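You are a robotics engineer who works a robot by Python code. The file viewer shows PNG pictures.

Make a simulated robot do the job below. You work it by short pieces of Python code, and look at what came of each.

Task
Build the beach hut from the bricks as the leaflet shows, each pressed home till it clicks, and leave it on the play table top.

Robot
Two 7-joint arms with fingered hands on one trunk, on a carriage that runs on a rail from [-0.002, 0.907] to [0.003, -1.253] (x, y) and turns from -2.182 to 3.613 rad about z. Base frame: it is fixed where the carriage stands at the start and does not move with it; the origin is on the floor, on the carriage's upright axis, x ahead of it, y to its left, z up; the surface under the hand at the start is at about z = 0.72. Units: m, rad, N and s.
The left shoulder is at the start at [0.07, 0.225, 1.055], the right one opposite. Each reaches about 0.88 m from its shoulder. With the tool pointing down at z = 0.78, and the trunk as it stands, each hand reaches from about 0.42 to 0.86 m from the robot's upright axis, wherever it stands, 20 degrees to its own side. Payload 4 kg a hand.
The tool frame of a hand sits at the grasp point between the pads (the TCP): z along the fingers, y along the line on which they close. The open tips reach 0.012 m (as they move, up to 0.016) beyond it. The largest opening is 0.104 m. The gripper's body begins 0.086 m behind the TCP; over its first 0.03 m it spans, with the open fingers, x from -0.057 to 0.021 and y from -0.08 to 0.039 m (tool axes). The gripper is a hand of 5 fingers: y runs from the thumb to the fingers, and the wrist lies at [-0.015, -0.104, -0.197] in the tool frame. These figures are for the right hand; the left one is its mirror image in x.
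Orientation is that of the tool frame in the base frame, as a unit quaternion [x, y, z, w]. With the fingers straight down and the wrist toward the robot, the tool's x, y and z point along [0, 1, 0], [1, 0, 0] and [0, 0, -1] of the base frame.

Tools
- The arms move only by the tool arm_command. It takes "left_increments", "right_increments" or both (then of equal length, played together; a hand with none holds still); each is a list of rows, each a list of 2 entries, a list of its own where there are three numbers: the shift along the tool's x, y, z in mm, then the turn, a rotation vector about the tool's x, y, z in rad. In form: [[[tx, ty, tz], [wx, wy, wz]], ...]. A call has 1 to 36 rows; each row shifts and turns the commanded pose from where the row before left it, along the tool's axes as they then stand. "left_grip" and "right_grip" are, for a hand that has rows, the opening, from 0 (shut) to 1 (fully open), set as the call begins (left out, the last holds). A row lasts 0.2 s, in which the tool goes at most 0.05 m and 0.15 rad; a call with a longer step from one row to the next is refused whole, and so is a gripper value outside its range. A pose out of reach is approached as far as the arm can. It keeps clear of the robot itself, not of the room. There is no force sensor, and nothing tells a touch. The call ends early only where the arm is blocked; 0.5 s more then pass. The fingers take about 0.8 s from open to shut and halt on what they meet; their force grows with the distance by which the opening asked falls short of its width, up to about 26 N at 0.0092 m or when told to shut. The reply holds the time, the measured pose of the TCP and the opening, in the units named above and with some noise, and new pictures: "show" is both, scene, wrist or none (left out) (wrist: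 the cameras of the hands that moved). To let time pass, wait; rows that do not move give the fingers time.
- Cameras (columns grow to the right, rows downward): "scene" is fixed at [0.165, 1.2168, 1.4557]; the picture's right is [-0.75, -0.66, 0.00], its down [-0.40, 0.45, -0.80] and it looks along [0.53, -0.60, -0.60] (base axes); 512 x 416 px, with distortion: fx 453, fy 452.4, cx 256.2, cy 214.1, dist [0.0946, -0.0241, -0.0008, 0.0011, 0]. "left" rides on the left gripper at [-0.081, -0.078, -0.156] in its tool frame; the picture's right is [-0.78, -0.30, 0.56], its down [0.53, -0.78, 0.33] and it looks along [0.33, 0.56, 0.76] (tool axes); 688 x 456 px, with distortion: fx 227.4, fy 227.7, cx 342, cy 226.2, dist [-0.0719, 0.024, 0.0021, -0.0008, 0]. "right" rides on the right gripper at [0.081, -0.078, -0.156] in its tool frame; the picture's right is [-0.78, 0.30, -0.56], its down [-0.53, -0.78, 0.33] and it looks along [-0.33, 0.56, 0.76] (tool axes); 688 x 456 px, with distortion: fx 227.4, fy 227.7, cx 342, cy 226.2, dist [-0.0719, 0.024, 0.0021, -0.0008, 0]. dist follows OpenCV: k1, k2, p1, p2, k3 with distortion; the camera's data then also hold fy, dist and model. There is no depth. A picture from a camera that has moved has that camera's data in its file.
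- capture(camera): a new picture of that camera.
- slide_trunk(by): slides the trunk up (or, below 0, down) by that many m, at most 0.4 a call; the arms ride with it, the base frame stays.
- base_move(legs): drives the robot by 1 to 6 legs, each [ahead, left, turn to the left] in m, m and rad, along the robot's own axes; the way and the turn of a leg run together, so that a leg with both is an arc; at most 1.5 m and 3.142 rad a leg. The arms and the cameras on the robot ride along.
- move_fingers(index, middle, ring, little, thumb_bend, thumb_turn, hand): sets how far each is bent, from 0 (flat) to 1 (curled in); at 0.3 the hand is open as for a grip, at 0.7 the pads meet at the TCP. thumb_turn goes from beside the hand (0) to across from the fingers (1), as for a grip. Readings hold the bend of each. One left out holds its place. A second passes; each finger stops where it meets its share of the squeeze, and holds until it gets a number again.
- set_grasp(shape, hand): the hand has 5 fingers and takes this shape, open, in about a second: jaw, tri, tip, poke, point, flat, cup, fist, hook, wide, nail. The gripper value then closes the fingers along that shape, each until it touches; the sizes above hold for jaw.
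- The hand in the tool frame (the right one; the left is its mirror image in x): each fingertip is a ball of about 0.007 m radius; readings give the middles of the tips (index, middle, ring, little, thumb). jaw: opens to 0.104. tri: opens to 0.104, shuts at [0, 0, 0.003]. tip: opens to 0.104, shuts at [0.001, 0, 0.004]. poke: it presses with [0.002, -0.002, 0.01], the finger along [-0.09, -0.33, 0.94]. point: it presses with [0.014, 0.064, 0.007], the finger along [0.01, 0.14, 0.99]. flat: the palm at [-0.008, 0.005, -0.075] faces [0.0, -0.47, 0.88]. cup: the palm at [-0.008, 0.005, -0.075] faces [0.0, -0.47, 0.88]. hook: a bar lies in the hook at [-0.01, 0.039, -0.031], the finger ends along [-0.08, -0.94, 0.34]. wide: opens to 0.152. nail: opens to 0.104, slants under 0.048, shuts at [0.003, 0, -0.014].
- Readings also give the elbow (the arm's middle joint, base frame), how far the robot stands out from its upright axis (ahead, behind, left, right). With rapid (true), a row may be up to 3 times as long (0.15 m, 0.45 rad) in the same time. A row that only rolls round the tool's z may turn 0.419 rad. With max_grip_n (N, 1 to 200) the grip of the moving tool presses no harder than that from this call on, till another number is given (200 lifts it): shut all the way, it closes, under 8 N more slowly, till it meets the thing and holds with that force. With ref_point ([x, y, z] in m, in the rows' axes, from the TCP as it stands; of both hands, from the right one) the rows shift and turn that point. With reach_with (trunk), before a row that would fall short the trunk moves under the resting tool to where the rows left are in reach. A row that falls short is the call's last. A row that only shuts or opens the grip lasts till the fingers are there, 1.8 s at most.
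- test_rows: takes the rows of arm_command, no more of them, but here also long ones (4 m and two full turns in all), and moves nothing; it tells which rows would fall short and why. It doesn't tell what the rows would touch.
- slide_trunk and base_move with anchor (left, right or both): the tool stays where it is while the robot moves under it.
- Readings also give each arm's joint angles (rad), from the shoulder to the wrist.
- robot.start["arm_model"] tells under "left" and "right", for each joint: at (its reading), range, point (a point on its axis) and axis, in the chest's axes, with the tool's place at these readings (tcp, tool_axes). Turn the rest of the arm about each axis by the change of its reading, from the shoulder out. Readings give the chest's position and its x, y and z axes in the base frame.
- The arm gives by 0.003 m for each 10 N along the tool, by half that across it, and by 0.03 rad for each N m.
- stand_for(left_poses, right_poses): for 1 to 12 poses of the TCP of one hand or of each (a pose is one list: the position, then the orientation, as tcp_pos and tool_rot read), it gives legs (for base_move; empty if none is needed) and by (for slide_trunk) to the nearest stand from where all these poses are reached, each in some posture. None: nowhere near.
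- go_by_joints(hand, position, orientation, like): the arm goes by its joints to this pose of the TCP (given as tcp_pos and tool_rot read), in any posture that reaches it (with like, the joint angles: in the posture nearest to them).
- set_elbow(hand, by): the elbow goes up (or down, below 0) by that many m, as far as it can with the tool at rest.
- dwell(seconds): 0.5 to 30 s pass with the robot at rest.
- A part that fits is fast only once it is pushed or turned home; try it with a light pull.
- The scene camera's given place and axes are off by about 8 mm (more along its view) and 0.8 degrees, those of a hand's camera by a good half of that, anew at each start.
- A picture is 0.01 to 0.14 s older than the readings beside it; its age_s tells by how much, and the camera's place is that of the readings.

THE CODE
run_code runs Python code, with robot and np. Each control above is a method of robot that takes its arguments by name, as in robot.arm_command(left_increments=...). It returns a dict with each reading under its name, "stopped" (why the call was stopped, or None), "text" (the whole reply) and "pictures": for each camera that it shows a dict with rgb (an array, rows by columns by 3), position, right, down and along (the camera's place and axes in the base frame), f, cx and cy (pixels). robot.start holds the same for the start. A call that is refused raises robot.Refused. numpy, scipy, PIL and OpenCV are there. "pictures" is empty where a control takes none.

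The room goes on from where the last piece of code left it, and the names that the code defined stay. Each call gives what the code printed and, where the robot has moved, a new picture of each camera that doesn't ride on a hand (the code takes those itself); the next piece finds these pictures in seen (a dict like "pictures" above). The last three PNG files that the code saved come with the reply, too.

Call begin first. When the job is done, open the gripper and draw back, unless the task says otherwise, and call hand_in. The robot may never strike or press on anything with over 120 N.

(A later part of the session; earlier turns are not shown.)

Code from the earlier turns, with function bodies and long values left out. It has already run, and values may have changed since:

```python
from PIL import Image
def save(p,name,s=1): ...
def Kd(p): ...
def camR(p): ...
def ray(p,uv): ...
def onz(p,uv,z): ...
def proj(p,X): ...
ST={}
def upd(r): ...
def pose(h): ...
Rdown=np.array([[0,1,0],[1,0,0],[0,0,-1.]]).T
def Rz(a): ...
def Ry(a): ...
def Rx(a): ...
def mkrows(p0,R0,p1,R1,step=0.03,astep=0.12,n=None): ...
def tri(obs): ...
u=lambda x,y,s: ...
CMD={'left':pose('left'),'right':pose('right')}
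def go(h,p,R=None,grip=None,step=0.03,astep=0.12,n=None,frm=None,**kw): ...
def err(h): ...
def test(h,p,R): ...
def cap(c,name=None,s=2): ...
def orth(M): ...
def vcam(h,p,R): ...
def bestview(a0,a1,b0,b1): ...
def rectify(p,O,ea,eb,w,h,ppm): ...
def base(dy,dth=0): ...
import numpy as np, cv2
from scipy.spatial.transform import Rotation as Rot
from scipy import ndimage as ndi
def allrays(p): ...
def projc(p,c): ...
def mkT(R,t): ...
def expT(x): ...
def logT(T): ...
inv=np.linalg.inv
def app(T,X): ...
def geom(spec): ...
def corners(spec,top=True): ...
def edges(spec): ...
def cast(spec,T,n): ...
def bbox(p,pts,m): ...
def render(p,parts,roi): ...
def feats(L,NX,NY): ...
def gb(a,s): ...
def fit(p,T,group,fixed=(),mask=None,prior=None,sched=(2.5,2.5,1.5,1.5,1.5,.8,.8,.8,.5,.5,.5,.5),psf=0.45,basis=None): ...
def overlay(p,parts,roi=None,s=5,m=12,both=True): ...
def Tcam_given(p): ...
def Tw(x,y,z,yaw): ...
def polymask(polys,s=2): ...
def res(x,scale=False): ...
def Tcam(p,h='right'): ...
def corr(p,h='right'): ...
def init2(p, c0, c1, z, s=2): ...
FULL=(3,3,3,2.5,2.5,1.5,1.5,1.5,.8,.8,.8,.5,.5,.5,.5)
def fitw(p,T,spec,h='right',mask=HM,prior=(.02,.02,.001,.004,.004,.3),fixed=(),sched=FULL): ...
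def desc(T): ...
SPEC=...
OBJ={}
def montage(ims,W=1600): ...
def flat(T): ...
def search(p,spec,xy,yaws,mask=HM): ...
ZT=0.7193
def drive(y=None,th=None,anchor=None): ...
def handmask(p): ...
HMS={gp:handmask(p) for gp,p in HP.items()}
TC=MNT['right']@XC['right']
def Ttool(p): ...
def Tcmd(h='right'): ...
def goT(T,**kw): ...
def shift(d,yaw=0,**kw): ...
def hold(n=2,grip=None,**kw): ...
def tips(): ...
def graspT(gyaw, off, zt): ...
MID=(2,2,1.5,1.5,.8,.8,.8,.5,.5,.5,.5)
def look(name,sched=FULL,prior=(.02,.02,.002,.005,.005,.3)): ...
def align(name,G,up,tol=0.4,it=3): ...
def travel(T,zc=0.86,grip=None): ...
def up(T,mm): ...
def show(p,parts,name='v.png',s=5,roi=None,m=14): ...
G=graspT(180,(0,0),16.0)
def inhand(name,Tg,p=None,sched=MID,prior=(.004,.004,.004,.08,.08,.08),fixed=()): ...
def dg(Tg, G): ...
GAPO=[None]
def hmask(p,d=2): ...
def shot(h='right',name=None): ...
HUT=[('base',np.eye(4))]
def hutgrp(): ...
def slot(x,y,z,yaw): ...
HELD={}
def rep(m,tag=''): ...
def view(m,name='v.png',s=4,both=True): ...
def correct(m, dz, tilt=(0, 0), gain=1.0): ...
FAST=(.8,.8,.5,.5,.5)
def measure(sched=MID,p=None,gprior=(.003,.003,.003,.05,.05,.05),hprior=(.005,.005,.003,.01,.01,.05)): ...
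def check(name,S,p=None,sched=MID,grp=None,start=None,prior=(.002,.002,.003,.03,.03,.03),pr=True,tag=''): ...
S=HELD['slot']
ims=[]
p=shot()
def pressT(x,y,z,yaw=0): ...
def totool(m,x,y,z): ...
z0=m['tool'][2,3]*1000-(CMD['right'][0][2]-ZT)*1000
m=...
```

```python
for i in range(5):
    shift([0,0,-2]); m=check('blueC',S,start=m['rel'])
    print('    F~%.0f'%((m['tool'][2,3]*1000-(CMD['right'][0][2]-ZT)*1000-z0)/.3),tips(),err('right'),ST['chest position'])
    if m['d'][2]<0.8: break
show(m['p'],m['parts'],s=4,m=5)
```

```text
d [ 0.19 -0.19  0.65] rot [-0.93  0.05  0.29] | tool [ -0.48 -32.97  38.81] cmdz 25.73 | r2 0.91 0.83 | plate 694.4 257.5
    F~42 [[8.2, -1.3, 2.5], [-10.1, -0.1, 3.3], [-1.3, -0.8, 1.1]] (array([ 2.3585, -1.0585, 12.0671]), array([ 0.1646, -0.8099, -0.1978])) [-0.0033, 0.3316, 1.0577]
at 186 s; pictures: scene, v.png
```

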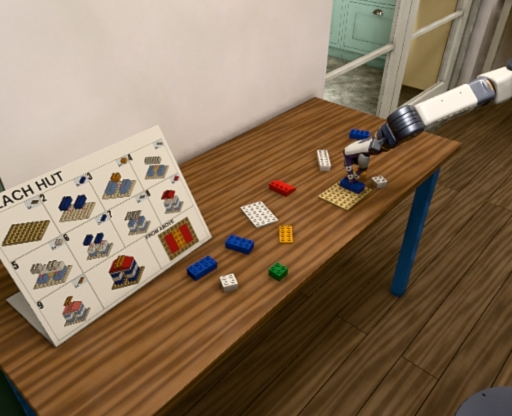

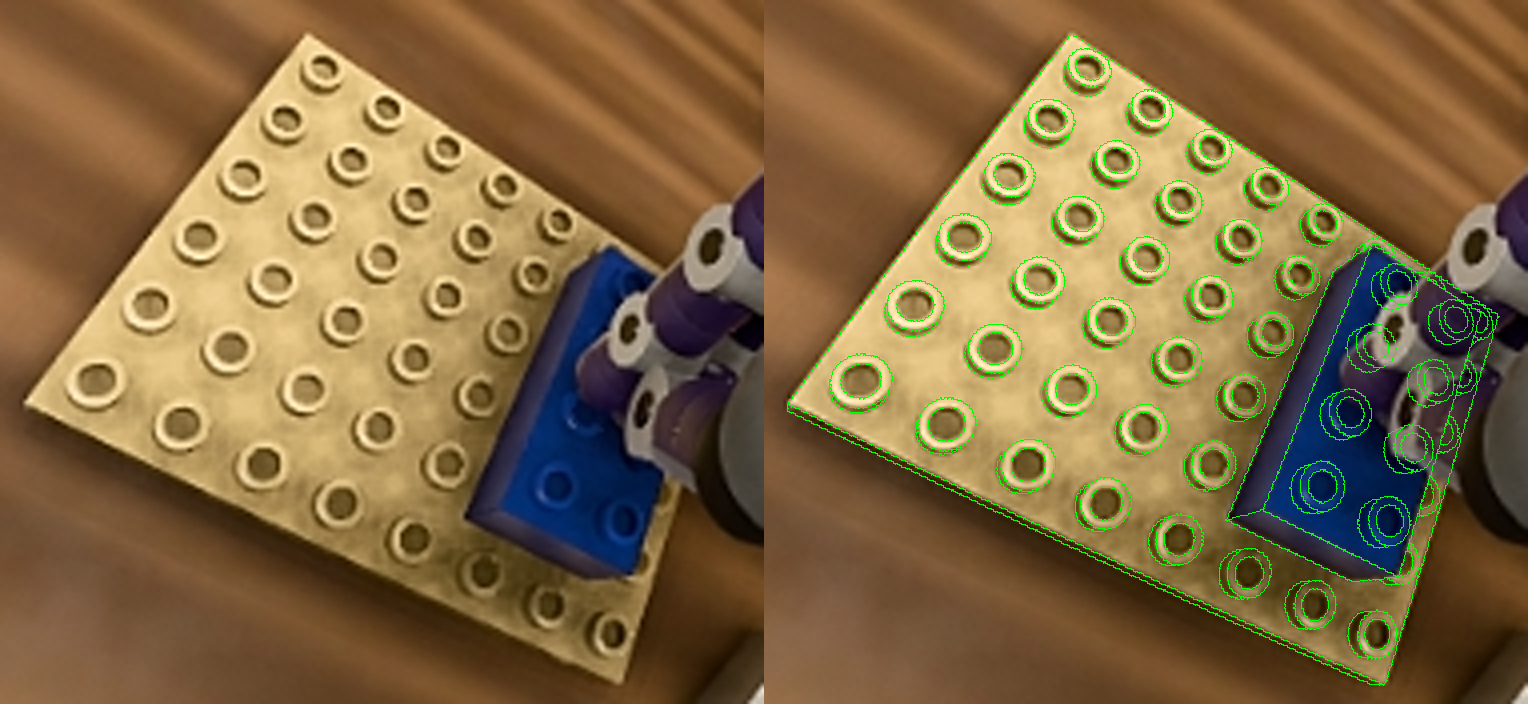

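```python
for i in range(3):
    shift([0,0,-2]); m=check('blueC',S,start=m['rel'])
    print('    F~%.0f'%((m['tool'][2,3]*1000-(CMD['right'][0][2]-ZT)*1000-z0)/.3),tips(),err('right')[0])
shift([0,0,22],step=0.005); shift([0,0,25],step=0.012,grip=0.78)
m=check('blueC',S); 
ims=[]
for yaw,d in [(0,(0,-.09,.07)),(0,(-.06,-.04,.07))]:
    travel(Tw(*(OBJ['base'][:3,3]+d),yaw)@mkT(Rdown,[0,0,0]),zc=0.785)
    m=check('blueC',S)
```

```text
d [ 0.29 -0.27  0.03] rot [-0.61  0.17  0.27] | tool [ -0.45 -32.95  38.75] cmdz 23.73 | r2 0.92 0.84 | plate 694.3 257.5
    F~48 [[8.2, -1.3, 2.5], [-10.1, -0.1, 3.3], [-1.3, -0.8, 1.1]] [ 2.4585 -1.0585 14.0671]
 d [ 0.18 -0.21 -0.3 ] rot [-0.51  0.11  0.3 ] | tool [ -0.55 -32.91  38.46] cmdz 21.73 | r2 0.92 0.84 | plate 694.8 257.4
    F~54 [[8.2, -1.3, 2.5], [-9.8, -0.6, 1.5], [-1.3, -0.8, 1.1]] [ 2.3585 -0.9585 15.7671]
 d [ 0.18 -0.23 -0.42] rot [-0.55  0.18  0.27] | tool [ -0.57 -32.89  38.35] cmdz 19.73 | r2 0.92 0.84 | plate 693.4 257.1
    F~60 [[8.2, -1.3, 2.5], [-9.8, -0.6, 1.5], [-1.3, -0.8, 1.1]] [ 2.3585 -0.9585 17.6671]
 d [ 0.15 -0.14 -0.18] rot [-0.12  0.12  0.03] | tool [ -1.55 -33.48  67.41] cmdz 66.73 | r2 0.91 0.85 | plate 694.1 259.3
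 d [ 0.11 -0.08 -0.05] rot [-0.05 -0.04 -0.  ] | tool [  0.76 -89.46  70.33] cmdz 69.89 | r2 0.93 0.80 | plate 694.1 258.5
 d [0.18 0.05 0.07] rot [ 0.38 -0.4   0.05] | tool [-60.28 -40.76  71.05] cmdz 69.51 | r2 0.93 0.84 | plate 694.0 258.8
at 195 s; pictures: scene
```

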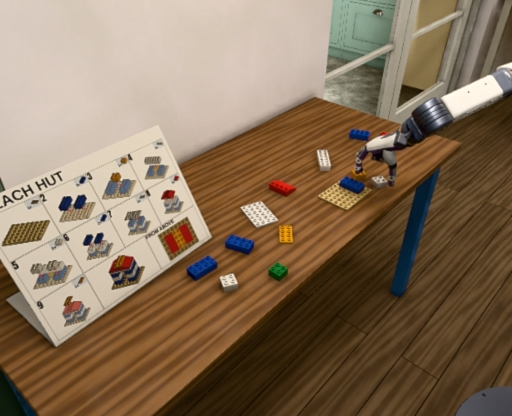

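```python
HUT.append(('blueC',HELD['slot']))
def pick(name,gyaw,width,off=(0,0),zt=16.0,opn=18,zc=0.82,lift=30,force=200):
    G=graspT(gyaw,off,zt); GAPO[0]=None
    travel(up(flat(OBJ[name])@G,35),zc=zc,grip=(width+opn)/104)
    p,g,ok=align(name,G,35,tol=0.8,it=2)
    if not ok: show(p,[(SPEC[name],g['T'])],m=30); raise Exception('align')
    shift([0,0,-33],step=0.012)
    p,g,ok=align(name,G,0,it=1)
    if not ok: show(p,[(SPEC[name],g['T'])],m=30); raise Exception('align')
    p,g=inhand(name,inv(G)); print('open',dg(g['G'],G),round(g['r2'],2))
    hold(2,grip=(width+5)/104); hold(4,grip=0.0,max_grip_n=force); GAPO[0]=0.06 if width>50 else 0.028
    shift([0,0,lift],step=0.008)
    p2,g2=inhand(name,g['G']); print('lift',dg(g2['G'],G),round(g2['r2'],2),ST['right_finger_gap'],tips())
    HELD.update(name=name,G=g2['G'],G0=G,width=width)
    return overlay(p2,[(SPEC[name],g2['T'])],m=22,s=3)
def hover(S,dz=14,zc=0.80):
    HELD['slot']=S
    travel(up(OBJ['base']@S@HELD['G0'],dz),zc=zc)
    m=measure(FULL); rep(m,'hover'); return m
BIAS=np.array([0.15,-0.15])
def zoff(m): return m['tool'][2,3]*1000-(CMD['right'][0][2]-ZT)*1000
def lat(m): return m['d'][:2]-BIAS
def corr2(m,dz,tilt=(0,0),yaw=True,gain=1.0):
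    mm=dict(m); mm['d']=np.r_[lat(m)*gain,m['d'][2]]; mm['rv']=m['rv']*[1,1,gain if yaw else 0]; correct(mm,dz,tilt=tilt)
def insert(m,tol=0.3,ytol=0.35,Fc=22,tries=3,hz=5.6):
    corr2(m,max(7.5,hz),tilt=m['rv'][:2]*0.8); m=measure(); rep(m,'a')
    for t in range(tries):
        for i in range(10):
            good=np.abs(lat(m)).max()<tol and abs(m['rv'][2])<ytol
            if good and m['d'][2]<hz+0.6: break
            corr2(m,hz,yaw=abs(m['rv'][2])>ytol*.7,gain=0.0 if good else 0.75); m=measure(FAST if i else MID); rep(m,'c')
        z0=zoff(m); F=0
        for i in range(8):
            shift([0,0,-1]); m=measure(FAST); F=(zoff(m)-z0)/.3; rep(m,'F%3.0f'%F)
            if F>6: break
        if m['d'][2]<3.5 and np.abs(lat(m)).max()<1.0:
            shift([0,0,-(Fc-F)*.3],step=0.001); m=measure(FAST); F=(zoff(m)-z0)/.3; rep(m,'F%3.0f'%F)
            HELD['z0']=z0
            shift([0,0,F*.3-0.3],step=0.002); m=measure(FAST); rep(m,'unl')
            return m,True
        print('not caught'); shift([0,0,F*.3+hz-m['d'][2]],step=0.002); m=measure(); rep(m,'b')
    return m,False
def release(m,opn=12,dz=30):
    hold(4,grip=(HELD['width']+opn)/104); GAPO[0]=None
    shift([0,0,dz],step=0.008)
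    return check(HELD['name'],HELD['slot'],start=m['rel'],tag='rel')
drive(y=0.50); print(ST['robot x, y, heading'])
im=pick('blueB',180,64)
m=hover(slot(0,32,6.4,180))
montage([im,view(m,None,s=3)],1300).save('v.png')
```

```text
[-0.0001, 0.4933, 0.605]
blueB r2 0.85 xyz 759.8 622.3 718.4 yaw -161.28 tilt 0.24 0.26 | corr [ 1.17  0.35 -0.13] [ 0.   -0.5  -0.04]
blueB r2 0.85 xyz 759.6 621.5 719.7 yaw -161.19 tilt 0.27 0.44 | corr [ 0.38 -0.3  -0.17] [-0.    0.32 -0.11]
blueB r2 0.83 xyz 758.9 621.5 718.5 yaw -161.23 tilt 0.32 0.12 | corr [ 0.26 -0.37 -2.83] [0.03 0.23 0.03]
open dev mm [-0.15  0.59  0.14] deg [ 0.3  -0.2  -0.13] 0.83
lift dev mm [-0.16  0.23  0.24] deg [-0.32  0.32 -0.52] 0.8 0.0522 [[7.4, 35.6, 3.8], [-9.7, 34.6, 4.3], [0.5, -38.1, 3.0]]
hover d [-1.24 -0.6  13.52] rot [ 0.41  0.15 -0.25] | tool [-1.43 31.71 35.92] cmdz 35.94 | r2 0.90 0.81 | plate 694.2 259.0
at 215 s; pictures: scene, v.png
```

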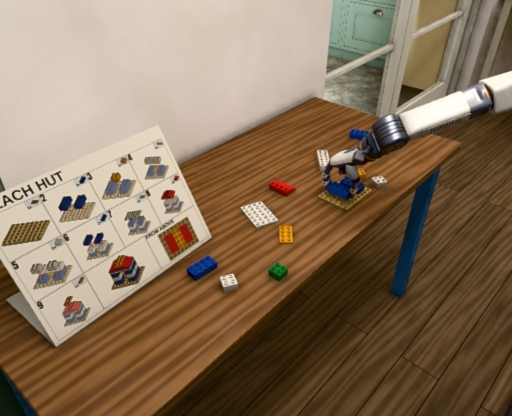

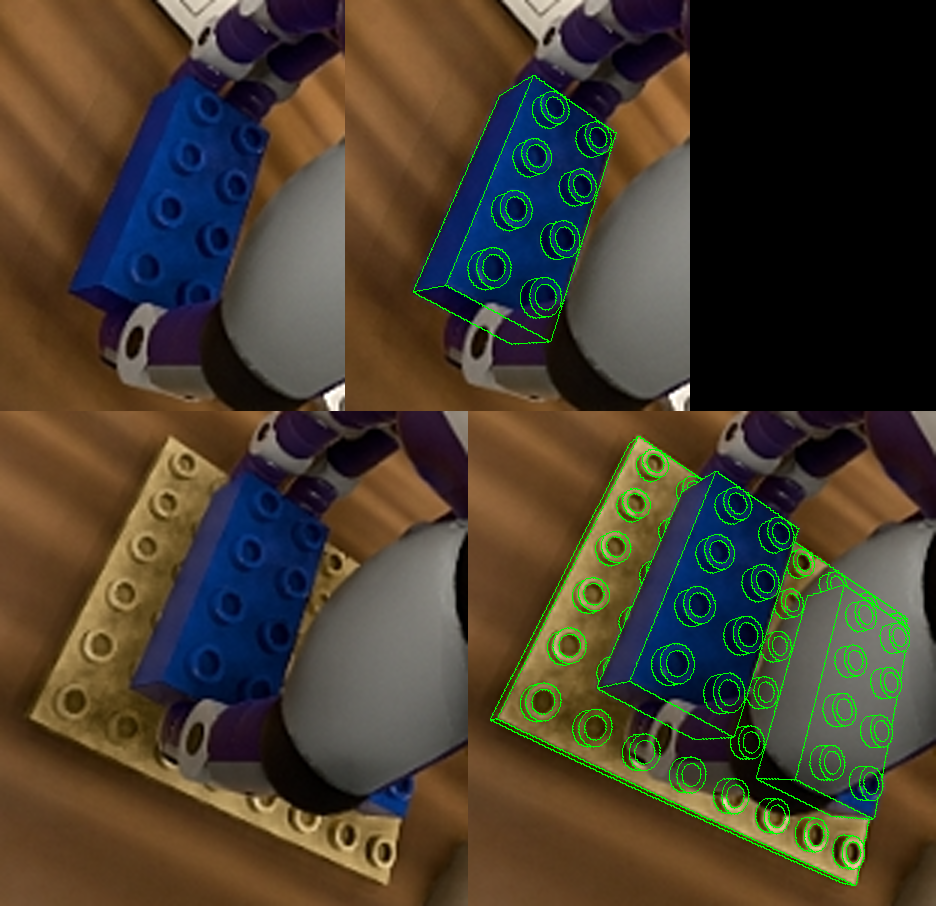

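```python
m,ok=insert(m); print(ok)
```

```text
a d [0.66 0.01 7.04] rot [ 0.05 -0.48 -0.19] | tool [ 0.18 32.51 29.58] cmdz 29.92 | r2 0.90 0.82 | plate 694.1 258.7
c d [0.69 0.02 5.93] rot [ 0.   -0.41 -0.18] | tool [ 0.25 32.51 28.43] cmdz 28.48 | r2 0.89 0.82 | plate 696.2 258.2
c d [-0.3  -0.53  4.99] rot [ 0.   -0.13 -0.19] | tool [-0.57 31.91 27.39] cmdz 28.15 | r2 0.90 0.83 | plate 696.0 258.4
c d [-0.48  0.83  7.62] rot [ 0.75  0.13 -0.11] | tool [-0.69 33.06 30.04] cmdz 28.76 | r2 0.80 0.82 | plate 696.0 258.2
c d [0.49 0.07 3.99] rot [ 0.06 -0.09 -0.16] | tool [ 0.25 32.48 26.35] cmdz 26.74 | r2 0.89 0.83 | plate 695.7 257.5
c d [-0.9  -0.51  6.92] rot [ 0.68 -0.2  -0.22] | tool [-1.17 31.74 29.29] cmdz 28.34 | r2 0.82 0.82 | plate 694.8 257.1
c d [ 0.85 -0.16  4.48] rot [ 0.02  0.02 -0.22] | tool [ 0.68 32.22 26.75] cmdz 27.03 | r2 0.90 0.82 | plate 694.5 258.0
c d [0.53 0.07 6.19] rot [ 0.55  0.22 -0.24] | tool [ 0.34 32.37 28.61] cmdz 28.15 | r2 0.87 0.82 | plate 693.9 258.3
c d [ 0.21 -0.95  4.28] rot [-0.01 -0.09 -0.24] | tool [ 0.01 31.45 26.56] cmdz 27.56 | r2 0.89 0.83 | plate 694.5 257.4
c d [-0.41  1.05  7.09] rot [ 0.68 -0.01 -0.18] | tool [-0.63 33.3  29.48] cmdz 28.88 | r2 0.83 0.82 | plate 694.3 257.5
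c d [ 0.49 -0.8   4.58] rot [ 0.08 -0.13 -0.22] | tool [ 0.24 31.61 26.93] cmdz 27.39 | r2 0.90 0.83 | plate 694.0 257.7
F -1 d [ 0.57 -0.84  3.33] rot [-0.11 -0.05 -0.3 ] | tool [ 0.36 31.61 25.65] cmdz 26.39 | r2 0.89 0.83 | plate 695.0 258.6
F  2 d [ 0.37 -0.45  3.23] rot [0.31 0.22 0.31] | tool [ 0.25 31.86 25.52] cmdz 25.39 | r2 0.87 0.83 | plate 694.5 257.1
F  3 d [ 0.57 -0.58  2.66] rot [-0.08 -0.05  0.19] | tool [ 0.42 31.76 24.77] cmdz 24.39 | r2 0.89 0.82 | plate 694.5 257.2
F  5 d [ 0.62 -0.54  2.6 ] rot [-0.27 -0.2   0.24] | tool [ 0.44 31.86 24.58] cmdz 23.39 | r2 0.90 0.84 | plate 694.7 257.7
F  9 d [ 0.61 -0.55  2.62] rot [-0.27 -0.2   0.26] | tool [ 0.43 31.85 24.59] cmdz 22.39 | r2 0.90 0.83 | plate 694.7 257.7
F 19 d [ 0.66 -0.57  2.34] rot [-0.59 -0.36  0.26] | tool [ 0.67 32.01 23.79] cmdz 18.44 | r2 0.90 0.83 | plate 694.5 257.6
unl d [ 0.66 -0.58  2.33] rot [-0.66 -0.34  0.24] | tool [ 0.7  31.9  24.21] cmdz 23.95 | r2 0.90 0.84 | plate 694.6 257.8
True
at 234 s; pictures: scene
```

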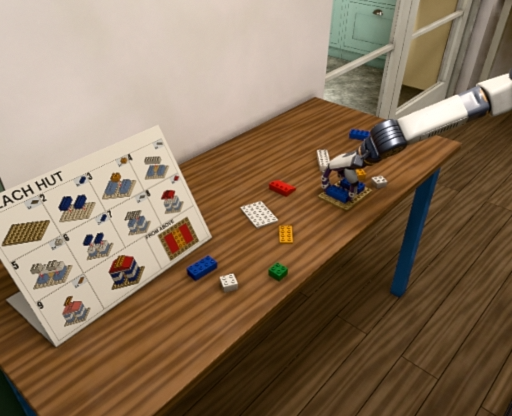

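```python
_fit=fit
def fit(p,T,group,fixed=(),mask=None,prior=None,sched=MID,psf=0.45):
    g=_fit(p,T,group,fixed=fixed,mask=mask,prior=prior,sched=sched,psf=psf)
    for i in range(3):
        if g is None or np.abs(g['last'][:3]).max()<4e-5: break
        g2=_fit(p,g['T'],group,fixed=fixed,mask=mask,prior=prior,sched=(1,.8,.5,.5,.5),psf=psf)
        if g2 is None: break
        g=g2
    return g
FAST=(1.5,1.5,1,.8,.8,.5,.5,.5)
BIAS=np.array([0.35,-0.35])
def press(name,S,m,xy,ztop,Fmax=60,yaw=0,zc=None,extra=2,stop=True,fast=30):
    """ztop: height (mm, hut frame) of the surface that the tips meet when the part is home"""
    zt=ztop+m['d'][2]+10.5
    T=pressT(xy[0],xy[1],zt+9,yaw)
    if ST['right_finger_gap']>0.003: hold(5,grip=0.0,max_grip_n=200)
    travel(T,zc=max(T[2,3],min(CMD['right'][0][2],T[2,3]+.02)) if zc is None else zc)
    m=check(name,S,start=m['rel'],tag='p')
    totool(m,xy[0],xy[1],zt+2.5); m=check(name,S,start=m['rel'],tag='p'); z0=zoff(m)
    shift([0,0,-(m['tool'][2,3]*1000-zt+1.5+fast*.3)],step=0.002); n=0
    for i in range(25):
        m=check(name,S,start=m['rel'],pr=False); F=(zoff(m)-z0)/.3; rep(m,'F%3.0f'%F)
        if m['d'][2]<0.8 and stop: n+=1
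        if n>extra or F>Fmax: break
        shift([0,0,-2])
    shift([0,0,F*.3+8],step=0.004)
    return check(name,S,start=m['rel'],tag='up')
m=release(m)
m=press('blueB',HELD['slot'],m,(0,32),30.0,Fmax=66)
show(m['p'],m['parts'],s=3,m=5)
```

```text
rel d [ 0.53 -0.43  2.51] rot [-0.58 -0.54  0.26] | tool [ 0.83 31.57 53.16] cmdz 53.95 | r2 0.90 0.88 | plate 695.0 258.2
p d [ 0.45 -0.33  2.78] rot [-0.7  -0.51 -0.01] | tool [ 0.6  31.93 51.73] cmdz 52.28 | r2 0.90 0.84 | plate 694.4 257.6
p d [ 0.41 -0.37  2.67] rot [-0.6  -0.31  0.04] | tool [ 0.61 31.97 45.67] cmdz 46.07 | r2 0.90 0.84 | plate 693.3 257.9
F 32 d [ 0.57 -0.39  5.7 ] rot [-4.97 -1.88  0.43] | tool [ 2.79 32.66 42.18] cmdz 32.90 | r2 0.28 0.30 | plate 693.8 256.9
F 23 d [ 0.41 -0.43  0.59] rot [-3.74  0.44  0.29] | tool [-1.96 39.75 37.34] cmdz 30.90 | r2 0.90 0.83 | plate 696.1 252.8
F 28 d [ 0.49 -0.5   0.43] rot [-3.62  0.31  0.16] | tool [-2.65 39.95 37.02] cmdz 28.90 | r2 0.90 0.83 | plate 696.1 252.5
F 35 d [ 0.42 -0.42  0.93] rot [-3.85  0.19  0.04] | tool [-2.61 39.95 36.91] cmdz 26.90 | r2 0.90 0.84 | plate 696.1 252.5
F 41 d [ 0.37 -0.26  0.52] rot [-3.7  -0.11  0.31] | tool [-2.86 40.03 36.66] cmdz 24.90 | r2 0.90 0.83 | plate 695.2 251.6
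up d [ 0.29 -0.28  1.24] rot [-4.06 -0.63  0.04] | tool [-2.8  40.33 44.28] cmdz 45.05 | r2 0.91 0.83 | plate 695.4 249.4
at 254 s; pictures: scene, v.png
```

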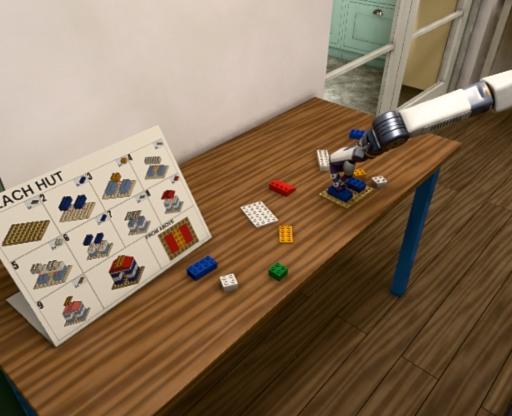

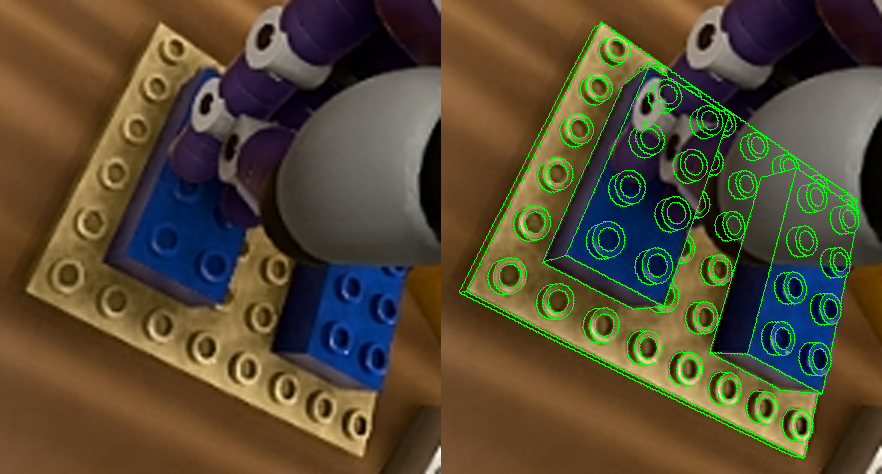

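```python
shift([0,0,25],step=0.012)
travel(mkT(Rdown,[0.64,0.03,0.79]),zc=0.80)
r=upd(robot.set_grasp(shape='poke',hand='right')); print(r['right_fingertips'],r['right_finger_gap'],r['right_bend'])
p=shot(); PM=ndi.binary_fill_holes(handmask(p)); 
im=p['rgb'].copy(); mm=ndi.binary_dilation(PM,iterations=2); im[mm&~ndi.binary_erosion(mm)]=(0,255,0)
Image.fromarray(cv2.resize(im[160:380,270:470],None,fx=3,fy=3)).save('masks.png')
print(projc(p,app(inv(TC),np.array(r['right_fingertips']))))
```

```text
[[0.0013, 0.0057, 0.0048], [-0.0083, -0.0026, -0.0452], [-0.0252, -0.0069, -0.0488], [-0.0376, -0.0081, -0.0557], [0.0111, 0.0011, -0.0377]] 0.0 [0.66, 0.91, 0.91, 0.92, 1.0, 0.92]
[[337.0338 261.2302]
 [384.4481 262.7896]
 [404.8646 279.3506]
 [425.0894 287.7882]
 [357.0611 246.3752]]
at 261 s; pictures: scene, masks.png
```

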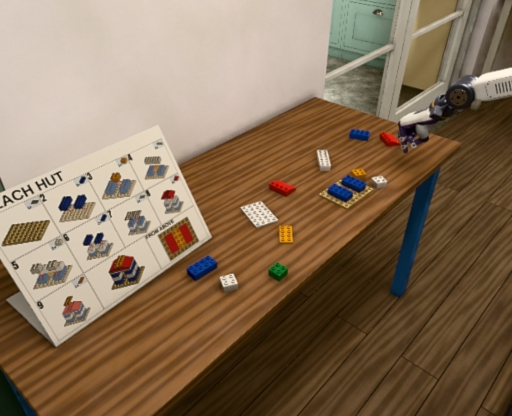

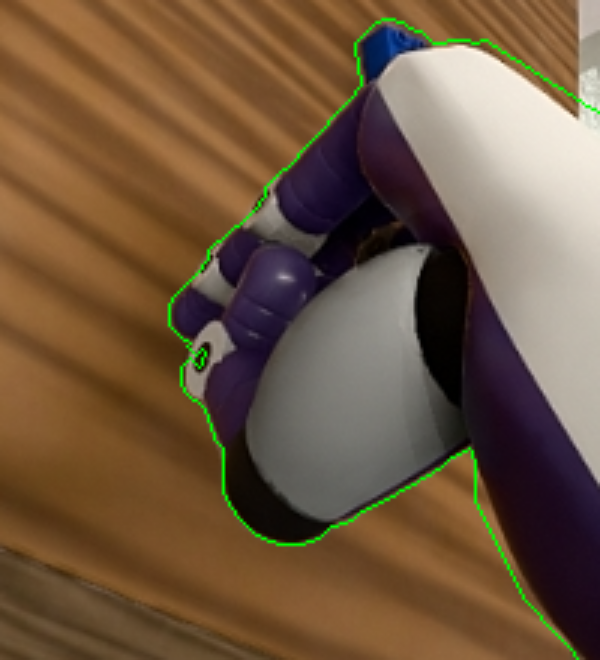

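```python
_hmask=hmask
def hmask(p,d=2):
    if p['st']['right_shape']=='poke': return ndi.binary_dilation(PM,iterations=d)
    return _hmask(p,d)
PK=np.array([1.5,3.5,11.5])  # tool-frame point of the finger that meets the surface
def pokeT(x,y,z,yaw=0): return mkT(Rz(yaw)@Rdown,np.array([x,y,z])/1000)@mkT(np.eye(3),-PK/1000)
def tipat(m): return app(m['tool'],PK/1000)*1000
def totip(m,x,y,z): shift(OBJ['base'][:3,:3]@(np.array([x,y,z])-tipat(m)),step=0.008)
S=HELD['slot']
travel(OBJ['base']@pokeT(0,32,42),zc=0.80)
m=check('blueB',S,start=m['rel'],sched=FULL); print(tipat(m))
totip(m,0,32,32); m=check('blueB',S,start=m['rel']); print(tipat(m)); z0=zoff(m)
for i in range(8):
    shift([0,0,-1.5]); m=check('blueB',S,start=m['rel'],pr=False); F=(zoff(m)-z0)/.3; rep(m,'F%3.0f'%F); print('     tip',tipat(m).round(2),tips()[0])
    if F>15: break
show(m['p'],m['parts'],s=3,m=5)
```

```text
d [ 0.25 -0.21  0.71] rot [-3.59 -0.33  0.09] | tool [-3.94 29.43 53.75] cmdz 54.34 | r2 0.92 0.85 | plate 695.3 249.1
[-0.4698 30.9545 42.2459]
 d [ 0.37 -0.23  0.45] rot [-3.4  -0.17  0.22] | tool [-4.09 31.31 43.52] cmdz 44.10 | r2 0.92 0.86 | plate 696.6 250.0
[-0.6554 32.8605 32.0028]
F  1 d [ 0.32 -0.26  0.43] rot [-3.55 -0.06  0.22] | tool [-3.64 30.85 42.28] cmdz 42.60 | r2 0.91 0.86 | plate 695.7 249.7
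     tip [-0.2  32.38 30.77] [1.9, -0.7, 2.7]
F  2 d [ 0.27 -0.23  0.6 ] rot [-3.52  0.01  0.17] | tool [-3.59 30.95 41.04] cmdz 41.10 | r2 0.92 0.84 | plate 697.5 249.7
     tip [-0.17 32.49 29.52] [1.9, -0.7, 2.7]
F  0 d [ 0.27 -0.23  0.46] rot [-3.45  0.09  0.09] | tool [-3.58 30.99 39.02] cmdz 39.60 | r2 0.92 0.85 | plate 696.4 249.2
     tip [-0.15 32.53 27.5 ] [1.9, -0.7, 2.7]
F  3 d [ 0.34 -0.24  0.5 ] rot [-3.61 -0.1   0.25] | tool [-3.7  31.   38.37] cmdz 38.10 | r2 0.91 0.85 | plate 696.5 249.0
     tip [-0.27 32.54 26.85] [2.1, 0.5, 2.8]
F  9 d [ 0.27 -0.28  0.64] rot [-3.76 -0.1   0.19] | tool [-3.97 31.45 38.57] cmdz 36.60 | r2 0.91 0.85 | plate 696.5 249.0
     tip [-0.51 33.01 27.07] [1.9, 0.9, 3.2]
F-25 d [ 0.24 -0.68 -2.88] rot [-1.39  3.44 -0.62] | tool [ 2.38 30.21 27.05] cmdz 35.10 | r2 0.58 0.26 | plate 689.7 251.6
     tip [ 6.16 31.4  15.6 ] [4.0, -6.4, -0.2]
F  8 d [-0.65  1.19  0.83] rot [-3.49 -1.12  0.2 ] | tool [ 2.3  31.57 35.45] cmdz 33.60 | r2 0.76 0.84 | plate 690.8 249.2
     tip [ 6.   33.2  24.03] [4.3, -6.6, 0.5]
F 19 d [-0.82  1.37  2.98] rot [-3.49  0.67  0.36] | tool [ 3.25 31.68 37.23] cmdz 32.10 | r2 0.81 0.84 | plate 691.3 248.9
     tip [ 6.59 33.37 25.71] [4.4, -7.1, -1.1]
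at 276 s; pictures: scene, v.png
```

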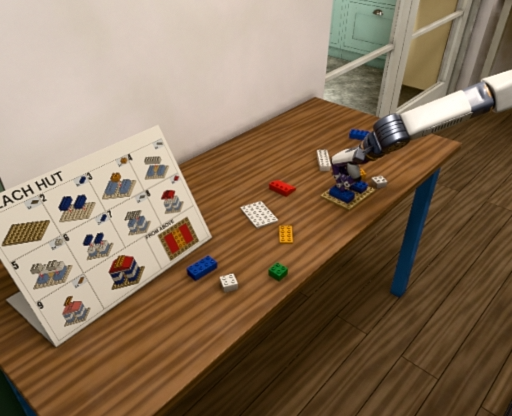

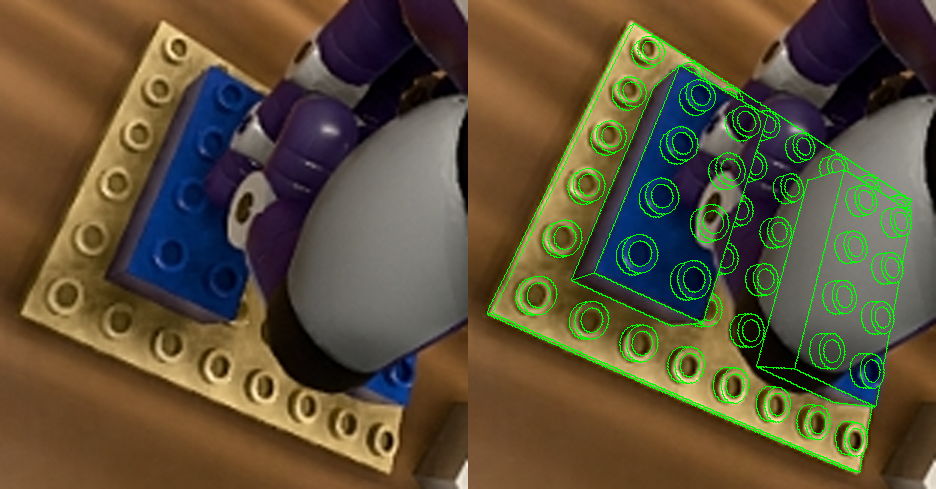

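```python
shift([0,0,25],step=0.005)
m=check('blueB',S,start=S@expT([0,0,.001,.06,0,0]),sched=FULL)
travel(mkT(Rdown,[0.64,0.03,0.79]),zc=0.80)
ims=[];TM={}
def tipview(p):
    im=cv2.resize(p['rgb'][215:315,295:395],None,fx=4,fy=4,interpolation=cv2.INTER_CUBIC)
    X=app(inv(TC),np.array(p['st']['right_fingertips'])[[0,1,4]]); uv=projc(p,X)
    for (a,b),x in zip(uv,X): cv2.circle(im,(int((a-295+.5)*4),int((b-215+.5)*4)),int(227.4*.007/x[2]*4),(0,255,0),1)
    return im
for sh in ('tip','tri'):
    upd(robot.set_grasp(shape=sh,hand='right'))
    for gr in (0.17,0.02,0.0):
        hold(6,grip=gr); p=shot(); print(sh,gr,ST['right_finger_gap'],tips(),ST['right_bend']); ims.append(tipview(p)); TM[sh,gr]=ndi.binary_fill_holes(handmask(p))
montage(ims,1250).save('v.png')
```

```text
d [ 0.32 -0.2   0.46] rot [-3.57 -0.13  0.2 ] | tool [ 3.14 29.56 56.42] cmdz 57.10 | r2 0.91 0.82 | plate 689.6 250.3
tip 0.17 0.0191 [[0.6, 14.6, 3.8], [-8.5, -4.8, -46.7], [0.0, -16.7, 3.4]] [0.64, 0.93, 0.95, 0.96, 0.63, 1.0]
tip 0.02 0.0021 [[2.0, 8.0, 4.4], [-8.5, -4.8, -46.7], [-0.5, -8.6, 3.6]] [0.68, 0.93, 0.95, 0.96, 0.69, 1.0]
tip 0.0 0.0002 [[3.5, -6.2, 1.5], [-8.9, -3.4, -49.2], [-7.8, 1.8, -0.2]] [0.73, 0.94, 0.96, 0.97, 0.7, 1.0]
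tri 0.17 0.017 [[9.2, 14.6, 4.3], [-8.8, 16.4, 4.1], [0.8, -16.9, 3.4]] [0.64, 0.63, 0.95, 0.96, 0.64, 1.0]
tri 0.02 0.0029 [[8.4, 7.8, 4.2], [-8.6, 8.0, 4.3], [0.0, -7.6, 1.8]] [0.69, 0.7, 0.95, 0.96, 0.69, 1.0]
tri 0.0 0.0 [[10.1, 0.9, 4.0], [-10.0, 0.0, 2.1], [0.3, 0.5, 1.4]] [0.71, 0.72, 1.0, 1.0, 0.74, 1.0]
at 300 s; pictures: scene, v.png
```

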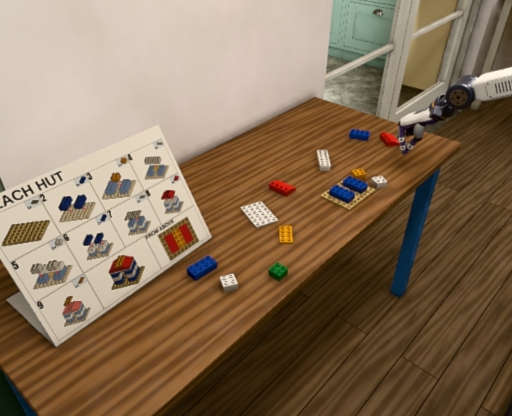

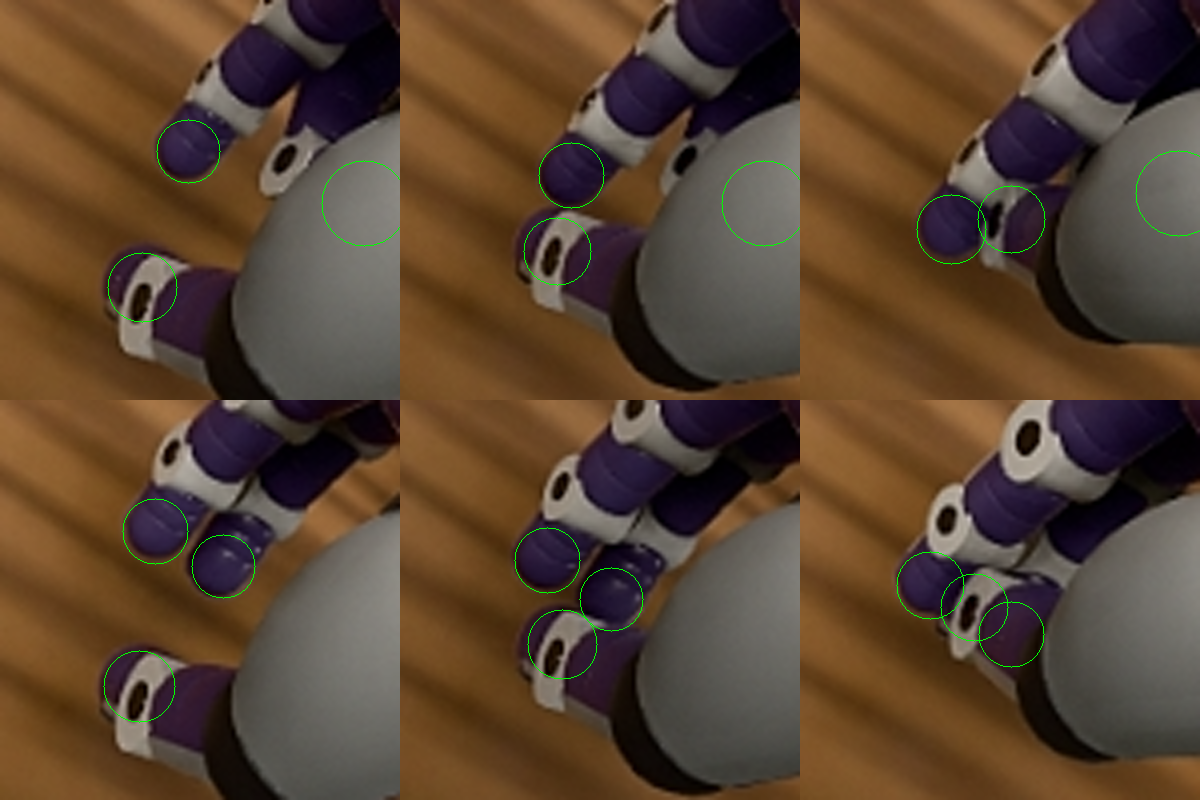

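```python
def press(name,S,m,xy,zface,Fmax=60,yaw=0,zc=None,extra=1,stop=True,dF=2.0,grp=None,h0=None):
    """zface: height (mm, hut frame) of the part's top face at home"""
    if h0 is None: h0=m['d'][2]+1.0
    zt=zface+h0+13.5
    if ST['right_finger_gap']>0.002: hold(5,grip=0.0,max_grip_n=200)
    T=pressT(xy[0],xy[1],zt+7,yaw)
    travel(T,zc=max(T[2,3],min(CMD['right'][0][2],T[2,3]+.02)) if zc is None else zc)
    def chk(tag='',pr=True):
        nonlocal m
        b=OBJ['base'].copy(); m2=check(name,S,start=m['rel'],pr=False,grp=grp)
        if m2['gh']['r2']<0.8 or m2['gb']['r2']<0.6:
            OBJ['base']=b; m2=check(name,S,p=m2['p'],start=m['rel'],pr=False,grp=grp,sched=(4,4,4,3,3,3)+FULL)
            if m2['gh']['r2']<0.75: OBJ['base']=b; rep(m2,'LOST'); return False
        m=m2
        if pr: rep(m,tag)
        return True
    chk(pr=False); totool(m,xy[0],xy[1],zt+1.5); chk(pr=False)
    if np.abs(m['tool'][:2,3]*1000-xy).max()>0.7: totool(m,xy[0],xy[1],zt+1); chk(pr=False)
    rep(m,'p'); z0=zoff(m); n=0; F=0
    for i in range(30):
        shift([0,0,-dF if F<8 or F>Fmax-25 else -dF*1.5],step=0.002)
        if not chk(pr=False): break
        F=(zoff(m)-z0)/.3
        if F>5: rep(m,'F%3.0f'%F)
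        if stop and m['d'][2]<0.5 and np.abs(m['rv'][:2]).max()<1.2 and F>15: n+=1
        if n>extra or F>Fmax: break
    shift([0,0,max(F,0)*.3+9],step=0.004)
    chk('up'); return m
m=press('blueB',S,m,(0,24),25.6,Fmax=50,zc=0.80,h0=2.0)
show(m['p'],m['parts'],s=3,m=5)
```

```text
p d [ 0.32 -0.18  0.52] rot [-3.45 -0.44  0.15] | tool [-0.34 23.89 41.73] cmdz 43.04 | r2 0.90 0.82 | plate 689.4 250.3
F  5 d [ 0.41 -0.25  0.43] rot [-3.49 -0.48  0.24] | tool [-1.19 23.98 39.28] cmdz 39.04 | r2 0.90 0.82 | plate 690.5 250.6
F  9 d [ 0.47 -0.27  0.43] rot [-3.58 -0.41  0.18] | tool [-3.17 24.09 38.4 ] cmdz 37.04 | r2 0.90 0.82 | plate 692.4 250.8
F 19 d [ 0.38 -0.22  0.57] rot [-3.54 -0.42  0.18] | tool [-2.89 24.95 38.33] cmdz 34.04 | r2 0.90 0.81 | plate 693.0 251.0
F 28 d [ 0.41 -0.2   0.47] rot [-3.33 -0.27  0.24] | tool [-2.82 24.94 38.23] cmdz 31.04 | r2 0.90 0.82 | plate 693.3 251.4
F 34 d [ 0.45 -0.28  0.29] rot [-2.53 -0.38  0.18] | tool [-2.66 24.62 37.8 ] cmdz 29.04 | r2 0.90 0.84 | plate 693.3 251.5
F 38 d [ 0.41 -0.27 -0.17] rot [-0.98 -0.04  0.1 ] | tool [-2.37 24.26 37.21] cmdz 27.04 | r2 0.90 0.85 | plate 693.8 250.5
F 43 d [ 0.31 -0.21 -0.74] rot [ 0.29 -0.06  0.12] | tool [-2.42 23.95 36.66] cmdz 25.04 | r2 0.90 0.85 | plate 693.8 251.0
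up d [ 0.24 -0.18 -0.49] rot [ 0.23 -0.15  0.05] | tool [-3.11 23.52 46.84] cmdz 46.98 | r2 0.90 0.85 | plate 693.2 251.4
at 318 s; pictures: scene, v.png
```

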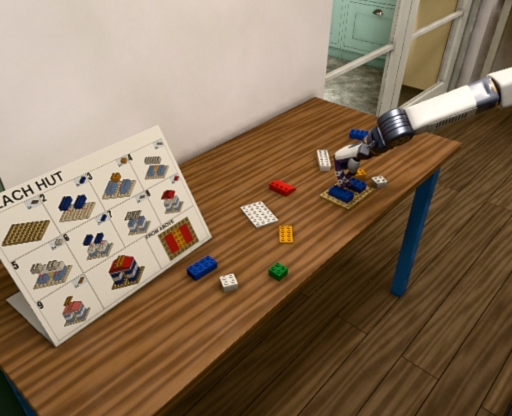

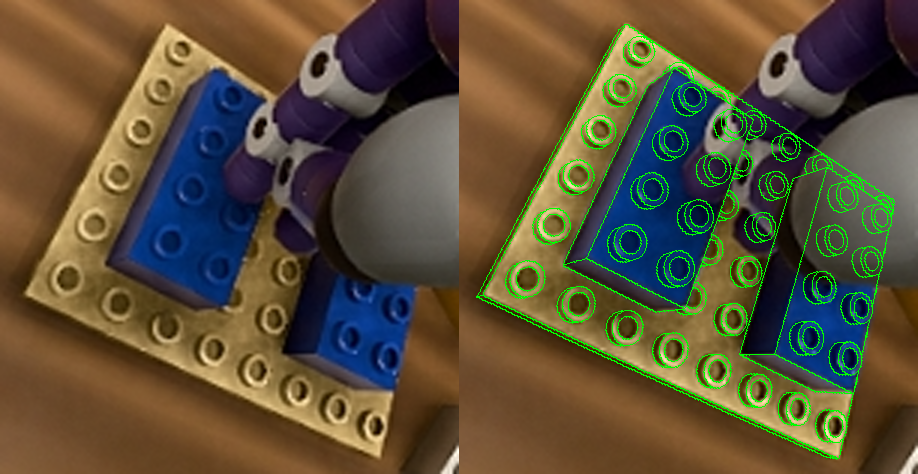

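```python
shift([0,0,20],step=0.012,grip=0.5)
for d in [(0,-.06,.07),(-.06,-.02,.07)]:
    travel(Tw(*(OBJ['base'][:3,3]+d),0)@mkT(Rdown,[0,0,0]),zc=0.785)
    m=check('blueB',S)
HUT.append(('blueB',S))
im=pick('orange',-90,32,opn=13,zc=0.80,lift=45)
m=hover(slot(16,0,6.4,90),dz=28,zc=0.78)
montage([im,view(m,None,s=3)],1300).save('v.png')
```

```text
d [ 0.2   0.08 -0.45] rot [-0.07 -0.03 -0.03] | tool [  1.26 -59.36  70.01] cmdz 69.62 | r2 0.89 0.82 | plate 692.2 251.0
 d [ 0.52  0.16 -0.62] rot [ 0.73 -0.22  0.16] | tool [-60.7  -20.83  70.81] cmdz 70.66 | r2 0.90 0.85 | plate 692.3 250.9
orange r2 0.86 xyz 716.0 155.4 718.1 yaw 57.69 tilt -0.22 0.19 | corr [-1.9  -0.59  0.9 ] [ 0.14 -0.03 -0.03]
orange r2 0.85 xyz 716.1 155.6 720.3 yaw 57.59 tilt -0.32 0.19 | corr [-0.33 -0.38 -0.05] [-0.02  0.1  -0.09]
orange r2 0.83 xyz 715.6 153.8 717.7 yaw 57.56 tilt -0.07 0.41 | corr [ 0.11 -0.12 -2.08] [ 0.1  -0.02 -0.14]
open dev mm [-0.43 -0.73 -0.24] deg [-0.64  0.8  -0.05] 0.83
lift dev mm [-0.27 -1.44  0.55] deg [-0.17  0.78  0.64] 0.79 0.0234 [[8.9, 20.2, 4.2], [-8.3, 20.0, 4.2], [0.6, -20.2, 3.4]]
hover d [ 0.8  -1.39 28.82] rot [-1.38  0.13  0.18] | tool [15.46 -0.97 50.74] cmdz 51.72 | r2 0.87 0.81 | plate 692.5 251.3
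at 337 s; pictures: scene, v.png
```

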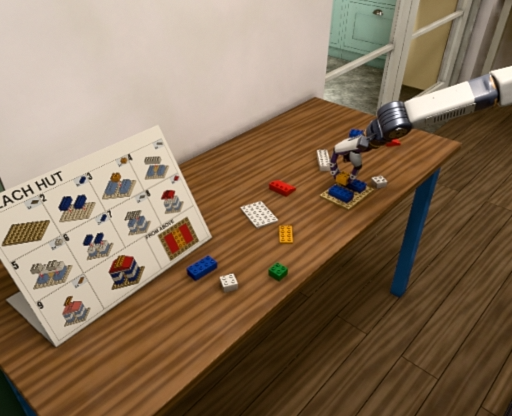

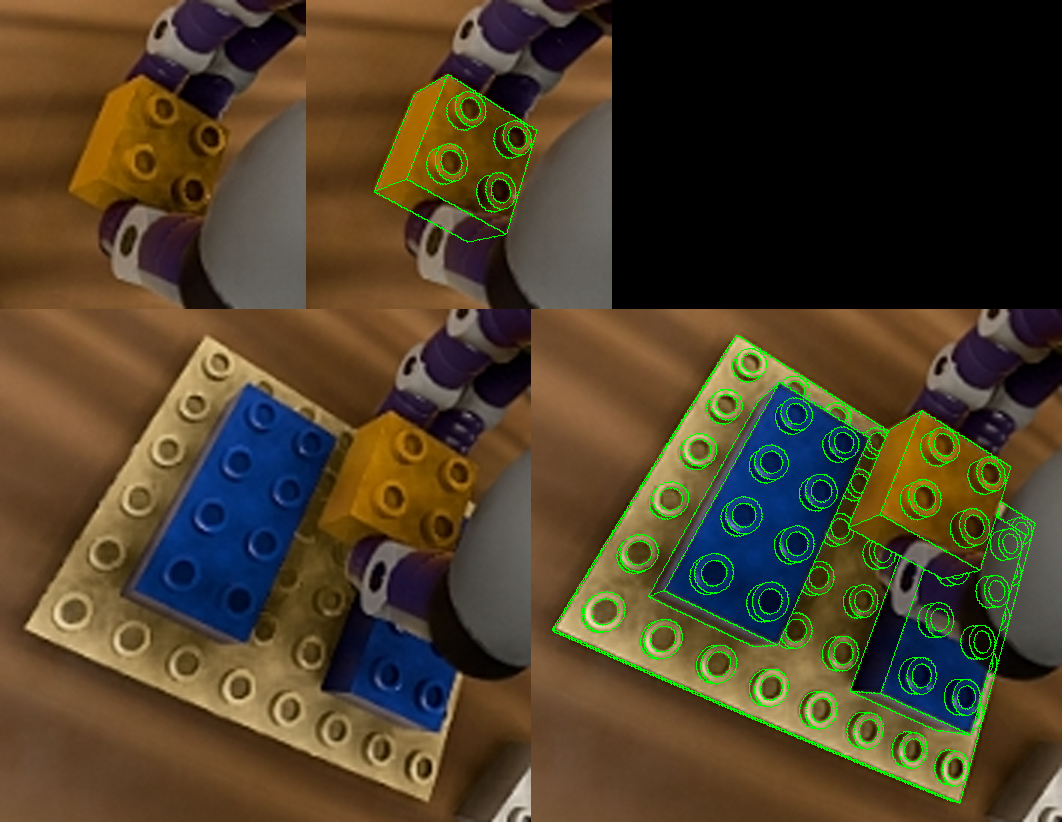

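```python
def fine(m,hz,tol=0.25,ytol=0.35,n=10,w=(1,1)):
    for i in range(n):
        good=np.abs(lat(m)*w).max()<tol and abs(m['rv'][2])<ytol
        if good and abs(m['d'][2]-hz)<0.8: break
        corr2(m,hz if abs(m['d'][2]-hz)>0.6 else m['d'][2],yaw=abs(m['rv'][2])>ytol*.7,gain=0.0 if good else 0.7); m=measure(FAST); rep(m,'c')
    return m
def descend(m,to,step=1.0,Fstop=5,track=False):
    z0=zoff(m); F=0
    while m['d'][2]>to:
        st=min(step,m['d'][2]-to+0.3)
        if track and np.abs(lat(m)).max()>0.4: corr2(m,m['d'][2]-st,yaw=False,gain=0.6)
        else: shift([0,0,-st],step=0.002)
        m=measure(FAST); F=(zoff(m)-z0)/.3; rep(m,'F%3.0f'%F)
        if F>Fstop: break
    return m,F
BIAS=np.array([0.2,-0.15])
corr2(m,22,tilt=m['rv'][:2]*0.7); m=measure(); rep(m,'a')
m=fine(m,20.6,tol=0.2,w=(.5,1))
m,F=descend(m,16)
```

```text
a d [-0.34  0.36 22.5 ] rot [0.09 0.44 0.29] | tool [14.66  0.14 44.07] cmdz 44.90 | r2 0.88 0.82 | plate 692.8 251.2
c d [ 0.03 -0.05 19.84] rot [-0.18  0.31  0.22] | tool [14.67  0.15 42.05] cmdz 43.00 | r2 0.88 0.83 | plate 693.2 250.5
F  0 d [ 0.04  0.38 18.78] rot [-0.2  -0.01 -0.72] | tool [14.65  0.18 41.09] cmdz 42.00 | r2 0.88 0.84 | plate 693.1 251.4
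F  0 d [ 0.68  1.26 17.95] rot [ 0.07 -0.02 -0.69] | tool [15.37  0.89 40.1 ] cmdz 41.00 | r2 0.88 0.84 | plate 693.2 251.2
F  3 d [ 0.65  1.25 18.  ] rot [ 0.16 -0.11  0.48] | tool [15.39  0.84 40.05] cmdz 40.00 | r2 0.88 0.84 | plate 693.3 251.3
F  5 d [ 0.37  1.3  17.9 ] rot [1.48 0.23 0.42] | tool [15.4   0.69 39.54] cmdz 39.00 | r2 0.88 0.85 | plate 693.3 250.1
F  7 d [ 0.49  1.34 17.34] rot [2.9  0.22 0.58] | tool [15.4   0.54 39.13] cmdz 38.00 | r2 0.88 0.83 | plate 693.2 250.0
at 345 s; pictures: scene
```

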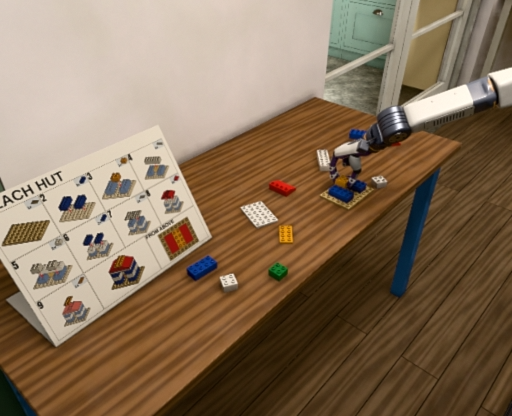

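```python
shift([0,0,3],step=0.002); m=measure(); rep(m,'u')
corr2(m,20.0,tilt=m['rv'][:2]*0.8,gain=0.8); m=measure(); rep(m,'a')
m=fine(m,19.6,tol=0.25,w=(.4,1),ytol=0.6)
def descend2(m,to,step=0.7,Fstop=3,n=30,w=(.4,1),tol=0.3):
    zs=zoff(m); F=0
    for i in range(n):
        if m['d'][2]<=to: break
        e=lat(m); c=np.where(np.abs(e*w)>tol,-0.7*e,0)
        dz=-step if F<Fstop else 0.5
        if np.abs(e*w).max()>2*tol and F<Fstop: dz=0
        shift(OBJ['base'][:3,:3]@np.r_[c,dz],step=0.002)
        m=measure(FAST); F=(zoff(m)-zs)/.3; rep(m,'F%3.0f'%F)
    return m,F
m,F=descend2(m,15.5,n=14)
```

```text
u d [ 0.93  0.34 18.31] rot [0.26 0.06 0.62] | tool [15.79 -0.09 40.18] cmdz 41.00 | r2 0.88 0.83 | plate 692.7 250.8
a d [ 0.41 -0.58 19.64] rot [ 0.06  0.01 -1.92] | tool [15.   -0.69 42.25] cmdz 42.69 | r2 0.88 0.83 | plate 692.2 250.7
c d [ 0.62 -0.55 18.94] rot [-0.24 -0.02 -0.86] | tool [15.02 -0.55 42.  ] cmdz 42.69 | r2 0.89 0.82 | plate 693.9 250.6
c d [-0.29  0.77 20.6 ] rot [ 0.35 -0.18  0.11] | tool [14.32  0.25 43.11] cmdz 43.35 | r2 0.88 0.82 | plate 692.4 250.9
c d [ 0.23 -0.36 19.58] rot [0.6  0.21 1.26] | tool [14.99 -0.5  41.96] cmdz 42.35 | r2 0.89 0.83 | plate 692.3 251.1
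c d [ 0.36 -0.45 19.37] rot [0.44 0.22 0.78] | tool [14.99 -0.4  42.  ] cmdz 42.35 | r2 0.88 0.84 | plate 692.7 251.6
c d [ 0.28 -0.4  19.37] rot [0.37 0.32 0.33] | tool [14.96 -0.31 41.99] cmdz 42.35 | r2 0.88 0.84 | plate 691.4 250.6
F -1 d [ 0.54 -0.5  18.  ] rot [0.4  0.05 0.34] | tool [14.98 -0.3  40.85] cmdz 41.65 | r2 0.88 0.84 | plate 692.6 251.2
F  1 d [ 0.49 -0.42 18.19] rot [ 0.42 -0.09  0.41] | tool [14.95 -0.31 40.87] cmdz 40.95 | r2 0.88 0.83 | plate 692.7 251.2
F  0 d [ 0.78 -0.78 16.97] rot [ 0.65 -0.63 -1.37] | tool [14.98 -0.16 39.93] cmdz 40.25 | r2 0.88 0.80 | plate 692.4 251.5
F -0 d [ 1.02 -0.89 16.75] rot [ 0.58 -1.18 -1.47] | tool [14.98 -0.18 39.81] cmdz 40.25 | r2 0.88 0.80 | plate 692.3 251.6
F  0 d [ 0.27 -0.44 16.94] rot [ 0.68 -0.48  0.19] | tool [14.55 -0.07 40.02] cmdz 40.25 | r2 0.88 0.83 | plate 692.0 252.1
F -4 d [-0.52 -0.42 15.42] rot [ 0.82 -0.9   0.24] | tool [13.89 -0.33 37.96] cmdz 39.55 | r2 0.88 0.82 | plate 693.6 252.4
at 358 s; pictures: scene
```

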